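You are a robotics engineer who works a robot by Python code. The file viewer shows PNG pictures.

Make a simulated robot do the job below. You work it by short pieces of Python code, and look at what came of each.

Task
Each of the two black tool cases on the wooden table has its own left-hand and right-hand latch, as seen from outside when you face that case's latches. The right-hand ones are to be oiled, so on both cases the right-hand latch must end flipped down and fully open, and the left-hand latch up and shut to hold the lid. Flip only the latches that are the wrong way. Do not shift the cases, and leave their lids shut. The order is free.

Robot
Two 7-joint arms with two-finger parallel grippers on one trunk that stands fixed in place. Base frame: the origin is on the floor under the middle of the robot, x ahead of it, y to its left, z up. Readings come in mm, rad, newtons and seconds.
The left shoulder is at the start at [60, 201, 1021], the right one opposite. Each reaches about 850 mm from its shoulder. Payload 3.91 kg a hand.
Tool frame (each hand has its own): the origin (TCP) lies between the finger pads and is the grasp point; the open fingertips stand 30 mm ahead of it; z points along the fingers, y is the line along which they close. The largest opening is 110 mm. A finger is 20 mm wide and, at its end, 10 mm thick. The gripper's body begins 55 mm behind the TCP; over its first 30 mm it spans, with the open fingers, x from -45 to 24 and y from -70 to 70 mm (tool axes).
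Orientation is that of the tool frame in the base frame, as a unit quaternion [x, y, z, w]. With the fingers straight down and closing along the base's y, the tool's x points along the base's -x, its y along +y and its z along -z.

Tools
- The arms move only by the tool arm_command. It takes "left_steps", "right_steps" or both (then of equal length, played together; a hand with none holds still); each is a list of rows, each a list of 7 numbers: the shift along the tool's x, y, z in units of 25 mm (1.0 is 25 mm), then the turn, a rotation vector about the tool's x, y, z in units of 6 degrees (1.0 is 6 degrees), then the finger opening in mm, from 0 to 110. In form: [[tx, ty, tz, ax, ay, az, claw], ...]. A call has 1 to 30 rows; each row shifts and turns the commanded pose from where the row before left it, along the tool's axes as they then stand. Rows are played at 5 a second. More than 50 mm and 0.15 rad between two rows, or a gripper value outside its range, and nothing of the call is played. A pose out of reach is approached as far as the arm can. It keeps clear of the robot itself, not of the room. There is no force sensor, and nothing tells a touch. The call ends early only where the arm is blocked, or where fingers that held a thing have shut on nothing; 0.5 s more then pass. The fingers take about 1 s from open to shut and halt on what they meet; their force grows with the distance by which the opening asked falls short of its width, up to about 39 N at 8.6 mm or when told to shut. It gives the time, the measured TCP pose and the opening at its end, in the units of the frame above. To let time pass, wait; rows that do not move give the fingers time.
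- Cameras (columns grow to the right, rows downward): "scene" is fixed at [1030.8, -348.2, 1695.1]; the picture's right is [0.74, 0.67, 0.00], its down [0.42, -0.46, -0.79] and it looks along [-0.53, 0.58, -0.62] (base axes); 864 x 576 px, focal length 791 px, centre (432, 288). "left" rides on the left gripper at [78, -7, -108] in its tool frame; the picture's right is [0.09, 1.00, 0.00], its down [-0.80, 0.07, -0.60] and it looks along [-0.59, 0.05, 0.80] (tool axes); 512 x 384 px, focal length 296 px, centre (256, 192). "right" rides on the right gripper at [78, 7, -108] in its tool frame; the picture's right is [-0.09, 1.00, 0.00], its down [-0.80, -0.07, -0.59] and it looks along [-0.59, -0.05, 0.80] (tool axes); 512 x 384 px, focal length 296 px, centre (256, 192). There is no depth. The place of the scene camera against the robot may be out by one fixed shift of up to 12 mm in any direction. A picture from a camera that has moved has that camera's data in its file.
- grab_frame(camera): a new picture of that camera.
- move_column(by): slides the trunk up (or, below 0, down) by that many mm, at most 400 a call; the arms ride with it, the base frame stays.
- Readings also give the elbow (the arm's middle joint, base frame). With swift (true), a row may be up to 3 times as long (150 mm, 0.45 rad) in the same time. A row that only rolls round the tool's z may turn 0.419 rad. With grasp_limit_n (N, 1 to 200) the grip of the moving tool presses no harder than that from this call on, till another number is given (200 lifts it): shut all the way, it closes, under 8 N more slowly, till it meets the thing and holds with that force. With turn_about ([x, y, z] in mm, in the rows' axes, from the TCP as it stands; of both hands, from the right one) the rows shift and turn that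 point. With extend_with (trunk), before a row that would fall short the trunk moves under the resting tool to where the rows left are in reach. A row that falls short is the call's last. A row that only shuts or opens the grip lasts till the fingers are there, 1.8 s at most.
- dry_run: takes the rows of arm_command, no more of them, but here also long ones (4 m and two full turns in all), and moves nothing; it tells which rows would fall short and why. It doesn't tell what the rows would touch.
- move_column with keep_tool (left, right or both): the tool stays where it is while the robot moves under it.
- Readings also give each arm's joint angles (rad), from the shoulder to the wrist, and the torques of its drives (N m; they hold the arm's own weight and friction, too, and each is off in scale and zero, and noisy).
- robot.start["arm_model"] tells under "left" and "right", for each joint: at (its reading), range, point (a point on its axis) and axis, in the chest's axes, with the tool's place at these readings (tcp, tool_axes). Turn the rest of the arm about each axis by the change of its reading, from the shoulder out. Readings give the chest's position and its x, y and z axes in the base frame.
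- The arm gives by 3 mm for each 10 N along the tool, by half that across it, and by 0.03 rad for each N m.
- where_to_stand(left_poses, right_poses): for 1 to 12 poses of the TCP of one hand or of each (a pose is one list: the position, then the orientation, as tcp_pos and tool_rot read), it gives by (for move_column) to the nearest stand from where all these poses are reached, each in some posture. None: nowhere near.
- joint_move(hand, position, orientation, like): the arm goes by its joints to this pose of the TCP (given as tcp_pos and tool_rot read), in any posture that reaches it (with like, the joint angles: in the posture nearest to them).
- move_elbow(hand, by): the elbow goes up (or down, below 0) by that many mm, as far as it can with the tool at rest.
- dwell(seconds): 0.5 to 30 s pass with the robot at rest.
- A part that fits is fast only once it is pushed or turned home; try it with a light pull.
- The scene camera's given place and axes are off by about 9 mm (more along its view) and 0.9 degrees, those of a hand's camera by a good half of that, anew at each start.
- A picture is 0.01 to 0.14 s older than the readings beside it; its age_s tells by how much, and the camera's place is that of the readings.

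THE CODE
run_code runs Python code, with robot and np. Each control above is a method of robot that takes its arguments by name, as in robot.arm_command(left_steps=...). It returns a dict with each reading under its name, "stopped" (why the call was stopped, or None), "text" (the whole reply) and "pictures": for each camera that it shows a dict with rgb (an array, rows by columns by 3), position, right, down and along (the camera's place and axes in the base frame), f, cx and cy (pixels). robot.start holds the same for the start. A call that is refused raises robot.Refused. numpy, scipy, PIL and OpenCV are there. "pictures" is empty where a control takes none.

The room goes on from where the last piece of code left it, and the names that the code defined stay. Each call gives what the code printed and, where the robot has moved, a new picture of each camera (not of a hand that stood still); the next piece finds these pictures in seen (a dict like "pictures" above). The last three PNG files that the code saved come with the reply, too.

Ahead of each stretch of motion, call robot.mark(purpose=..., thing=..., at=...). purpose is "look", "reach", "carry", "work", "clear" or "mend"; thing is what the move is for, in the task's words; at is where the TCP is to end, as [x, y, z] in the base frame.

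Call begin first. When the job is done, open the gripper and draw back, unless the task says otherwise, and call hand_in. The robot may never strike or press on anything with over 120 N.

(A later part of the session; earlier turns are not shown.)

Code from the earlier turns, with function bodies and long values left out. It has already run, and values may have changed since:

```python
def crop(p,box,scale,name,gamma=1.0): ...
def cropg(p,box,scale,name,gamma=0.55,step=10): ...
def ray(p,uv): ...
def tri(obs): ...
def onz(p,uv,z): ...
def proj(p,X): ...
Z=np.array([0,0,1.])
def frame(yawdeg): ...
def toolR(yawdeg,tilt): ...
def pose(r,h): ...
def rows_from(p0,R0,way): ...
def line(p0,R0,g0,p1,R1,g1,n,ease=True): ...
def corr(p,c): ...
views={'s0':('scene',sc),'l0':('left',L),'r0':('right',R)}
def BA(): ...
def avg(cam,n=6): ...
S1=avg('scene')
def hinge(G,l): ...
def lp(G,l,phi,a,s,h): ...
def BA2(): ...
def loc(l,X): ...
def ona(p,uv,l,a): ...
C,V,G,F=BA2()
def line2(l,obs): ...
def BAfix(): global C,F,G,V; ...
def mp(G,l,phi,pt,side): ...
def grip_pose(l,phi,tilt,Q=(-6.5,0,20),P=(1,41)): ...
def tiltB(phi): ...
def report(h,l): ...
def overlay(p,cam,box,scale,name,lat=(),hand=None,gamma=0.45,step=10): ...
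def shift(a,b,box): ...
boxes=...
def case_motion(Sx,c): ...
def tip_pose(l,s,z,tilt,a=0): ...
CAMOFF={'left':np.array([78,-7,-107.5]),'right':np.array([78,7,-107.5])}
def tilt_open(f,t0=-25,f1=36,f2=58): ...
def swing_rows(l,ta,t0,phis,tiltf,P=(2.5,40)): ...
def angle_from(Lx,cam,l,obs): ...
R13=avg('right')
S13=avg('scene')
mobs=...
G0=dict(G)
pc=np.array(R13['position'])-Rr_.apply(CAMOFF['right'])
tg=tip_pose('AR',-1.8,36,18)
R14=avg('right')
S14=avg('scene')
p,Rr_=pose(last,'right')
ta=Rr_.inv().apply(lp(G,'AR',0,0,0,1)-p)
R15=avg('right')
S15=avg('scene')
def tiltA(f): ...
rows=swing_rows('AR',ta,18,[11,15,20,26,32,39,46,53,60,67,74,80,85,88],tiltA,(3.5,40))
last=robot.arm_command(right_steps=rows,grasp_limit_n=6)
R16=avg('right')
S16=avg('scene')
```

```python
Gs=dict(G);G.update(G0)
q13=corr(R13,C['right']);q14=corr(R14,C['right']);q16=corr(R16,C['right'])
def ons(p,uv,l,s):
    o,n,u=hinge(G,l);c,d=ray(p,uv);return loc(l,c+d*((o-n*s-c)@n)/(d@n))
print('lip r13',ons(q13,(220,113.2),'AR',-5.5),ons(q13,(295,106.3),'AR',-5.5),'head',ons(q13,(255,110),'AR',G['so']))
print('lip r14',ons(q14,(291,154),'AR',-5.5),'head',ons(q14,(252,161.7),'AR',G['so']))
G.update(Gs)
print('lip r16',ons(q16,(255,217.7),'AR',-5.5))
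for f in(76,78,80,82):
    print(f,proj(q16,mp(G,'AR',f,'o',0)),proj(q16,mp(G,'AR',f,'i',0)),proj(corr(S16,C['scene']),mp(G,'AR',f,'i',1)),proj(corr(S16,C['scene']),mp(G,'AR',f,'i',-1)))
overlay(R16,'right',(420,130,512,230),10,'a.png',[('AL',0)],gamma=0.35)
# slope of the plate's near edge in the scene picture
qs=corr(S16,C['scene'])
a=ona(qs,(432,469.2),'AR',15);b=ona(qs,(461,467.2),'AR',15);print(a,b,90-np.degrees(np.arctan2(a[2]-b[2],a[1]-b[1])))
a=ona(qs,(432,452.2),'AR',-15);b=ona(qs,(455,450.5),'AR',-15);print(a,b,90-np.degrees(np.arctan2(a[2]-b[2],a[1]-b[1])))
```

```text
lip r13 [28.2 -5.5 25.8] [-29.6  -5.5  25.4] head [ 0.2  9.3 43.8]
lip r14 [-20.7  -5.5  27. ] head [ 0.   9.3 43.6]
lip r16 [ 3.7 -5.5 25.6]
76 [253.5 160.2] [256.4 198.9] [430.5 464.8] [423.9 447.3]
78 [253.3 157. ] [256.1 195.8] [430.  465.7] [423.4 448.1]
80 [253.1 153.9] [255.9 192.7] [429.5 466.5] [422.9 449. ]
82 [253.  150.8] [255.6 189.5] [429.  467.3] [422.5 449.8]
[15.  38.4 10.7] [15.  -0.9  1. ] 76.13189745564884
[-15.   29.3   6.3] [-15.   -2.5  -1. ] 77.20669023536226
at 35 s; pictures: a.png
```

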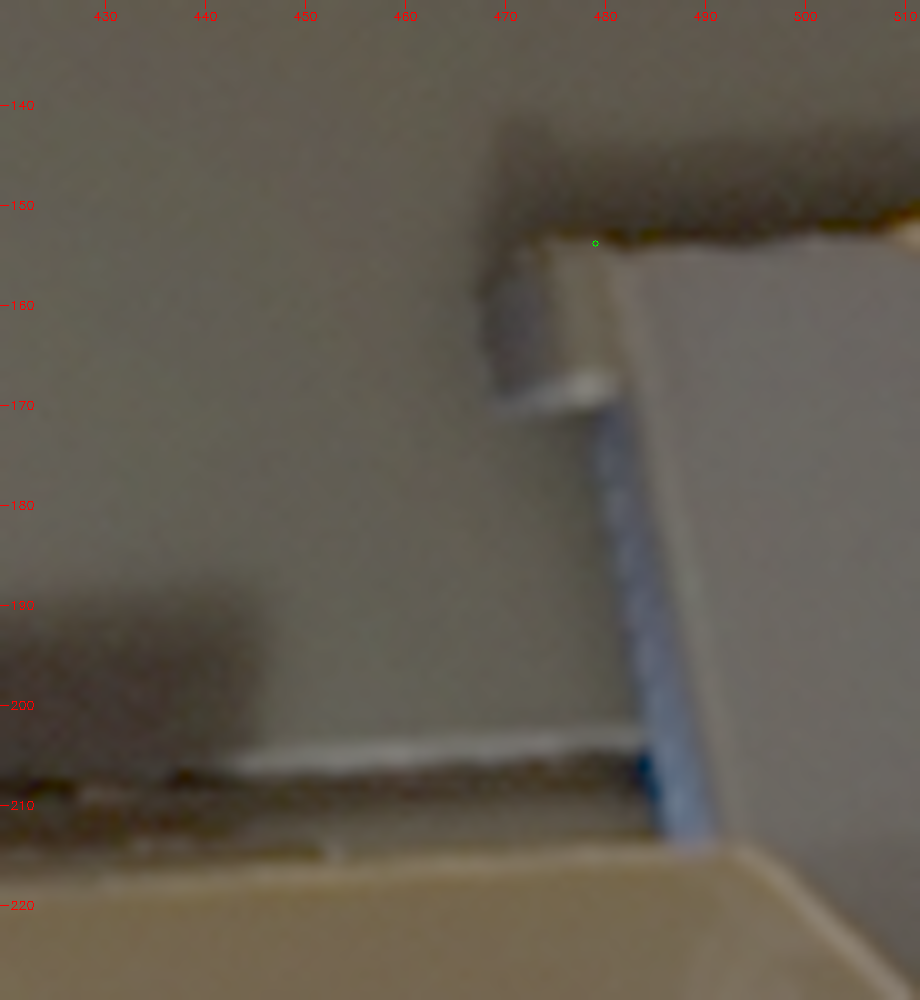

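```python
last=robot.arm_command(right_steps=swing_rows('AR',ta,18,[84,87,89.5],tiltA,(3.5,40)),grasp_limit_n=6)
R17=avg('right');S17=avg('scene')
case_motion(S17,'A');report('right','AR');print(last['right_joint angles'])
for k,b in boxes.items():
    if k[0]=='A':print(k,shift(S16,S17,b))
print('head',shift(R16,R17,(235,188,280,206)),'lip',shift(R16,R17,(235,210,280,223)),'lug',shift(R16,R17,(462,148,500,176)))
overlay(R17,'right',(190,110,320,235),8,'a.png',[('AR',80)],'right')
overlay(S17,'scene',(400,420,490,500),11,'c.png',[('AR',80)],'right');
```

```text
case A moved dx,dy,dyaw [0.05, -1.97, 0.01] from 4
tcp [581.8 134.4 891.5] open 29.7 tilt 44.3 tip in/out [ 0.7 30.1 -1.6] [  0.7  44.4 -15.6] None [-4.73, -12.66, 2.58, -3.71, -0.16, -0.19, -0.18]
[-0.29, 1.028, 0.229, 1.415, -0.103, 0.236, -0.644]
A near back top (0.125, 0.0, 0.99)
A near front bottom (0.125, 0.0, 1.0)
A far front top (0.0, 0.0, 1.0)
A near back bottom (0.0, 0.0, 1.0)
head (3.875, 0.0, 0.99) lip (8.0, 2.125, 1.0) lug (0.25, 2.5, 0.99)
at 36 s; pictures: scene, a.png, c.png
```

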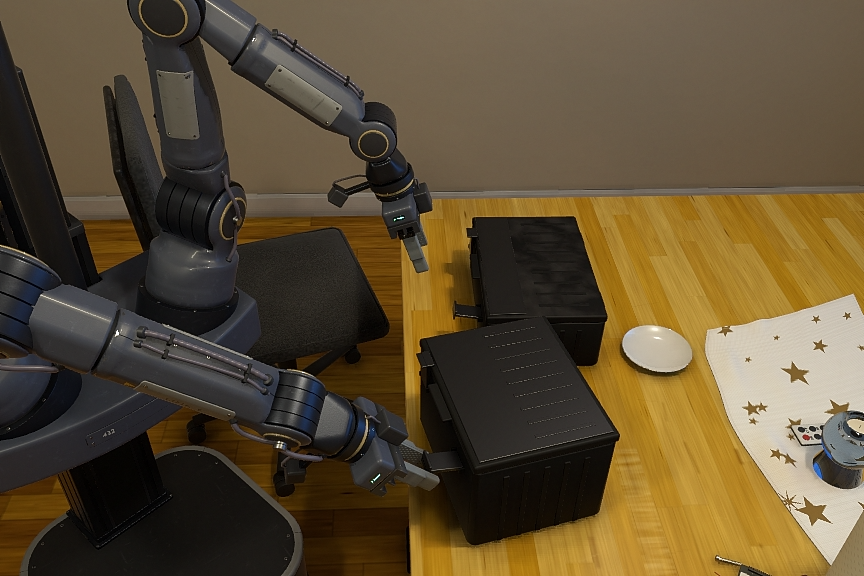

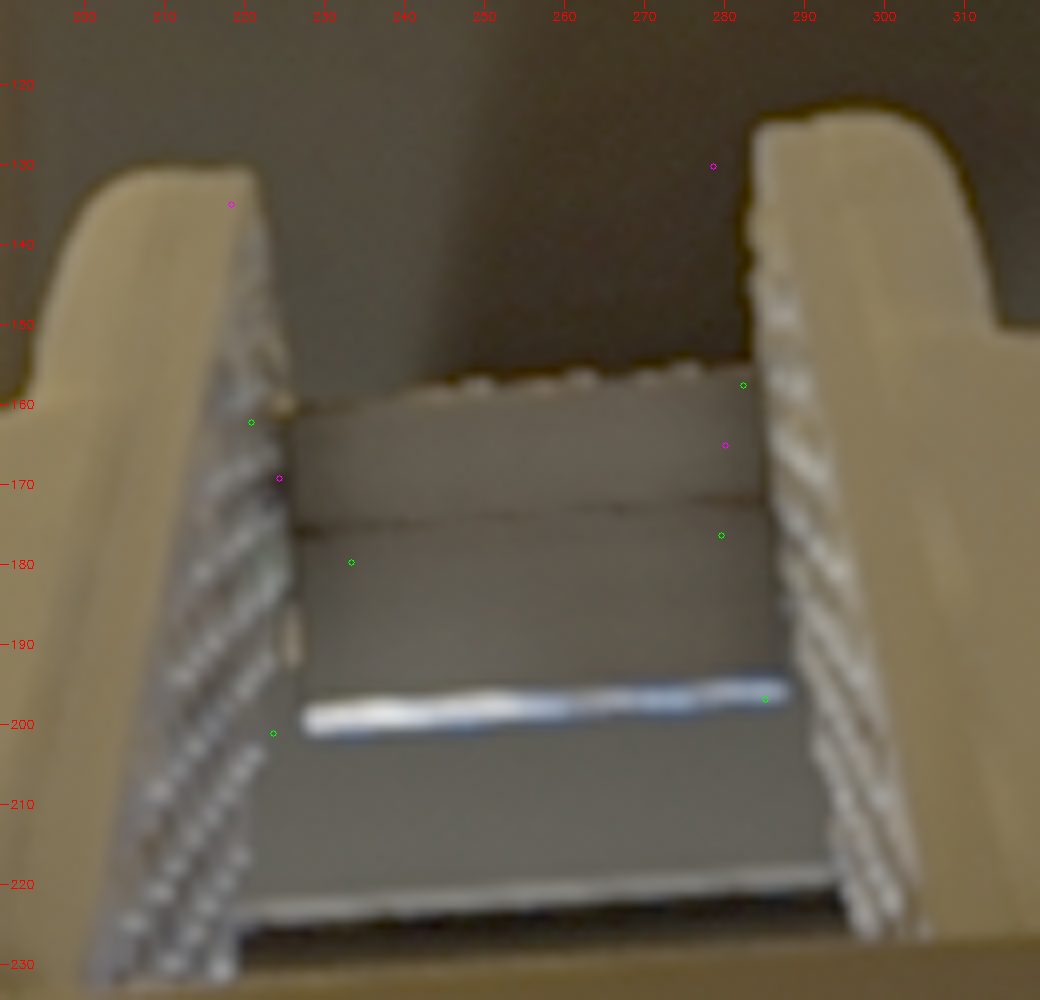

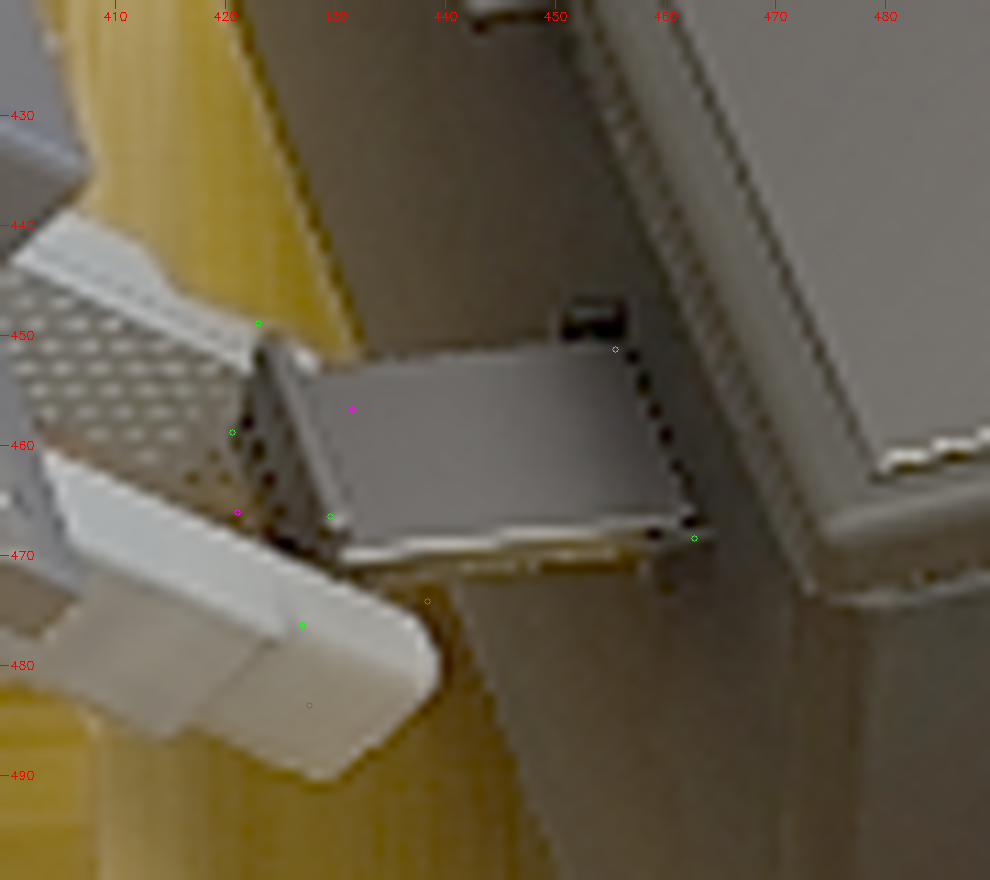

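```python
p,Rr_=pose(last,'right')
n,u=frame(G['Ayaw'])
pe=p-n*95+Z*105
robot.mark(purpose='clear',thing='right-hand latch of the near tool case',at=pe.tolist())
last=robot.arm_command(right_steps=rows_from(p,Rr_,[(p,Rr_,48)]+line(p,Rr_,48,pe,toolR(G['Ayaw'],36),60,6)))
R18=avg('right');S18=avg('scene');L18=avg('left')
case_motion(S18,'A');case_motion(S18,'B');report('right','AR');print('plate',shift(S1,S18,boxes['plate']))
overlay(R18,'right',(190,70,470,220),4,'a.png',[('AR',80),('AL',0)],step=20)
overlay(S18,'scene',(400,200,640,555),3,'b.png',[('AR',80),('AL',0),('BR',80),('BL',0)],step=20)
overlay(S18,'scene',(405,335,495,490),7,'c.png',[('AR',80),('AL',0)]);
```

```text
case A moved dx,dy,dyaw [0.05, -1.97, 0.01] from 4
case B moved dx,dy,dyaw [1.37, 1.05, -0.62] from 4
tcp [532.2  55.4 991.2] open 58.7 tilt 36.0 tip in/out [ -0.9 125.7  94.2] [ -0.9 141.9  82.5] None [-4.05, -14.35, 2.51, -6.38, 0.04, -0.64, -0.03]
plate (0.0, 0.0, 1.0)
at 39 s; pictures: scene, right, a.png, b.png, c.png
```

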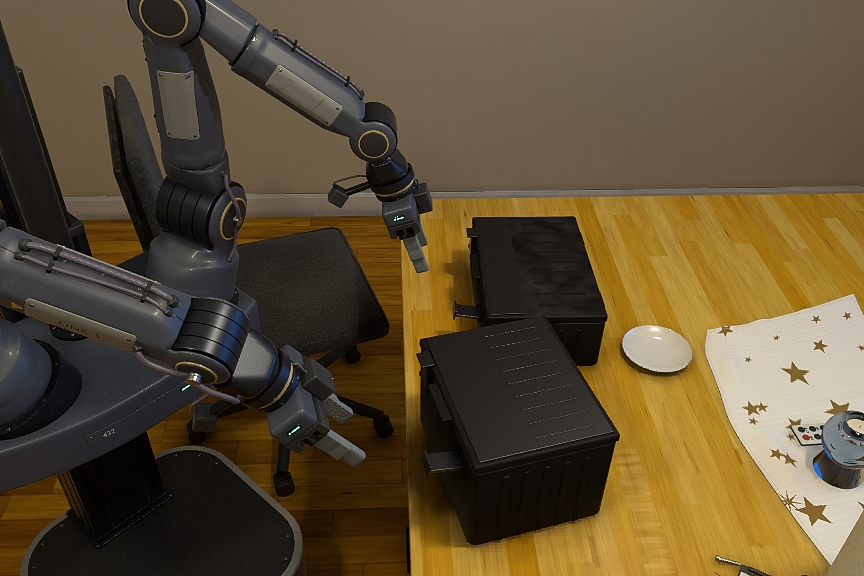

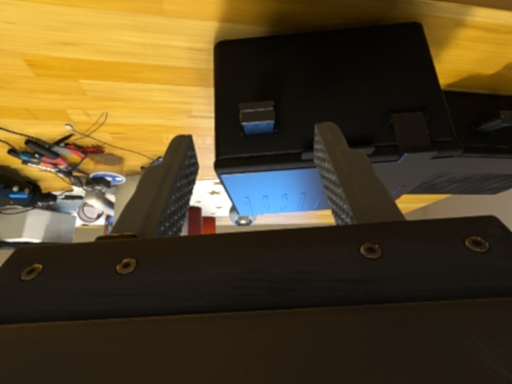

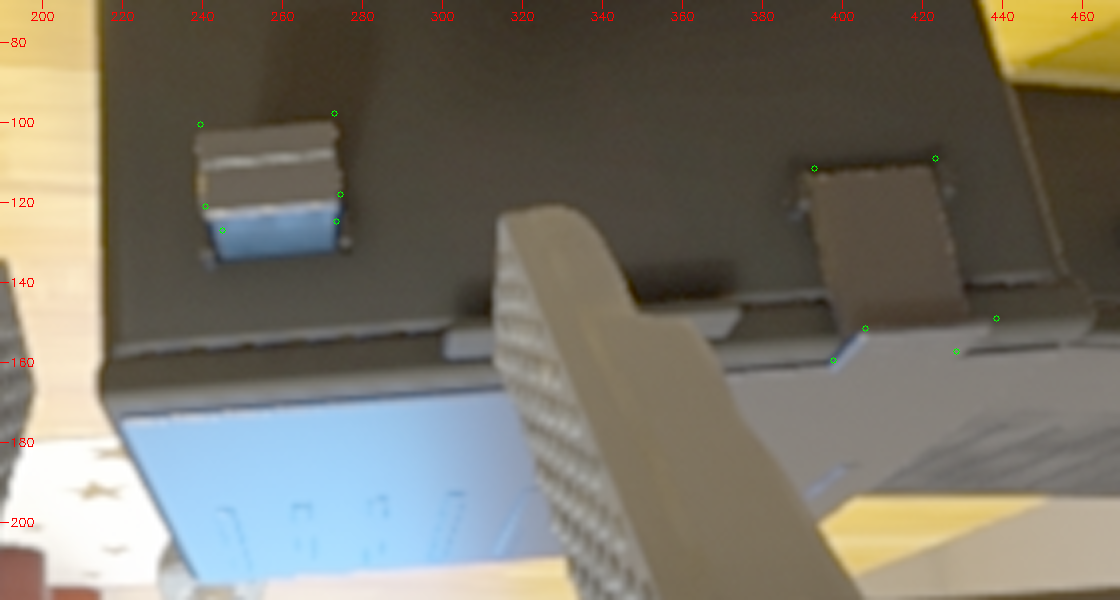

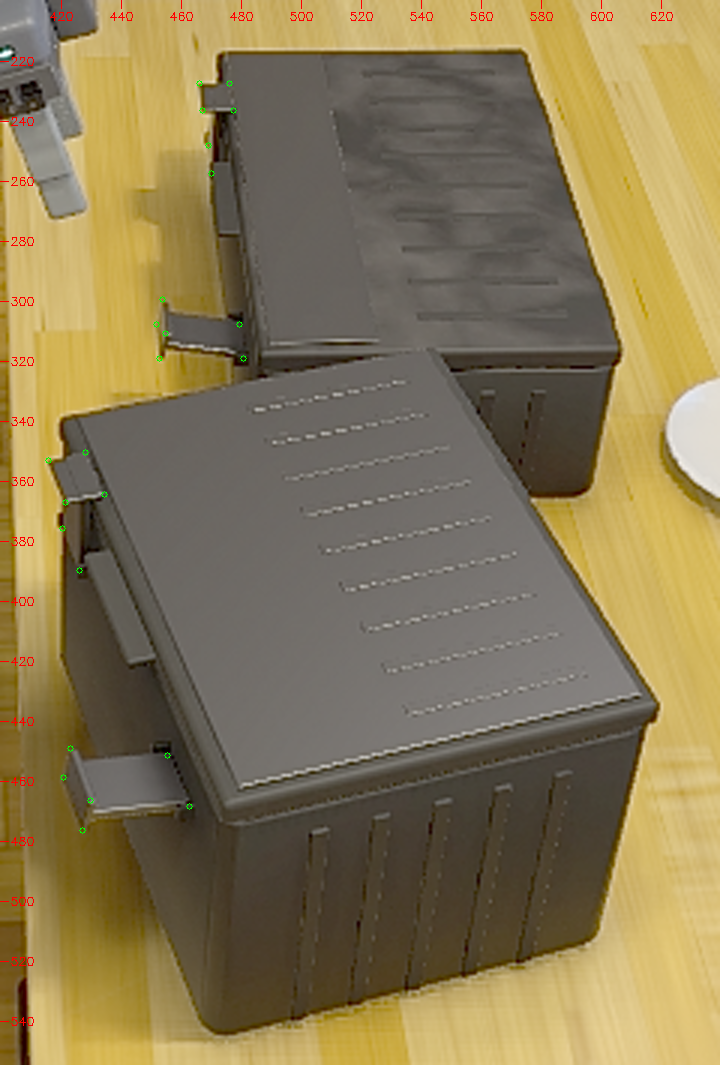

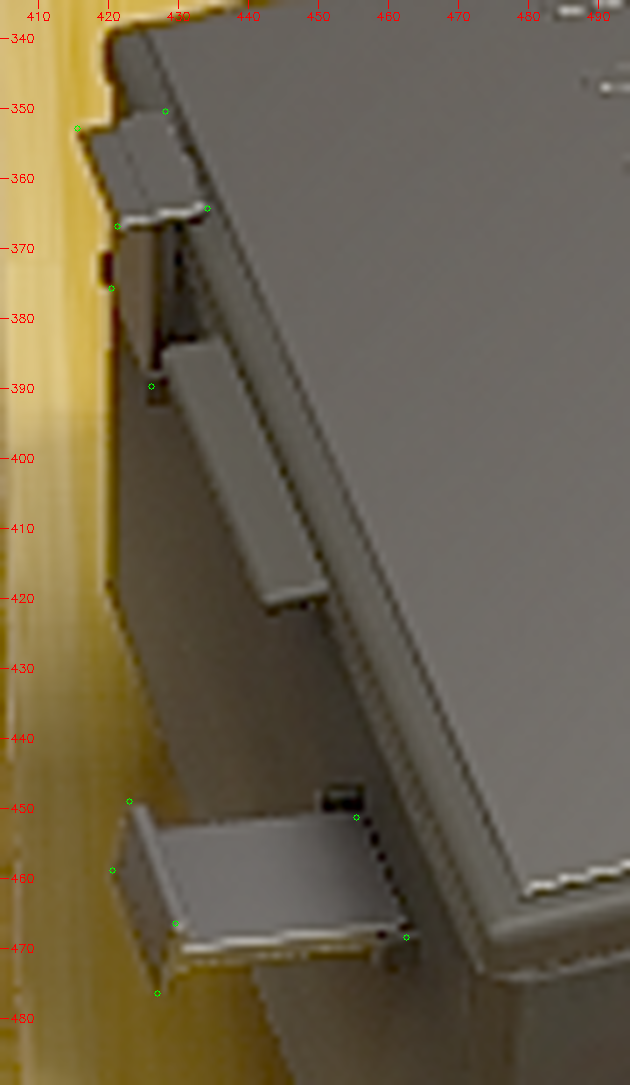

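Request:
hand_in()

```text
Handed in.
```

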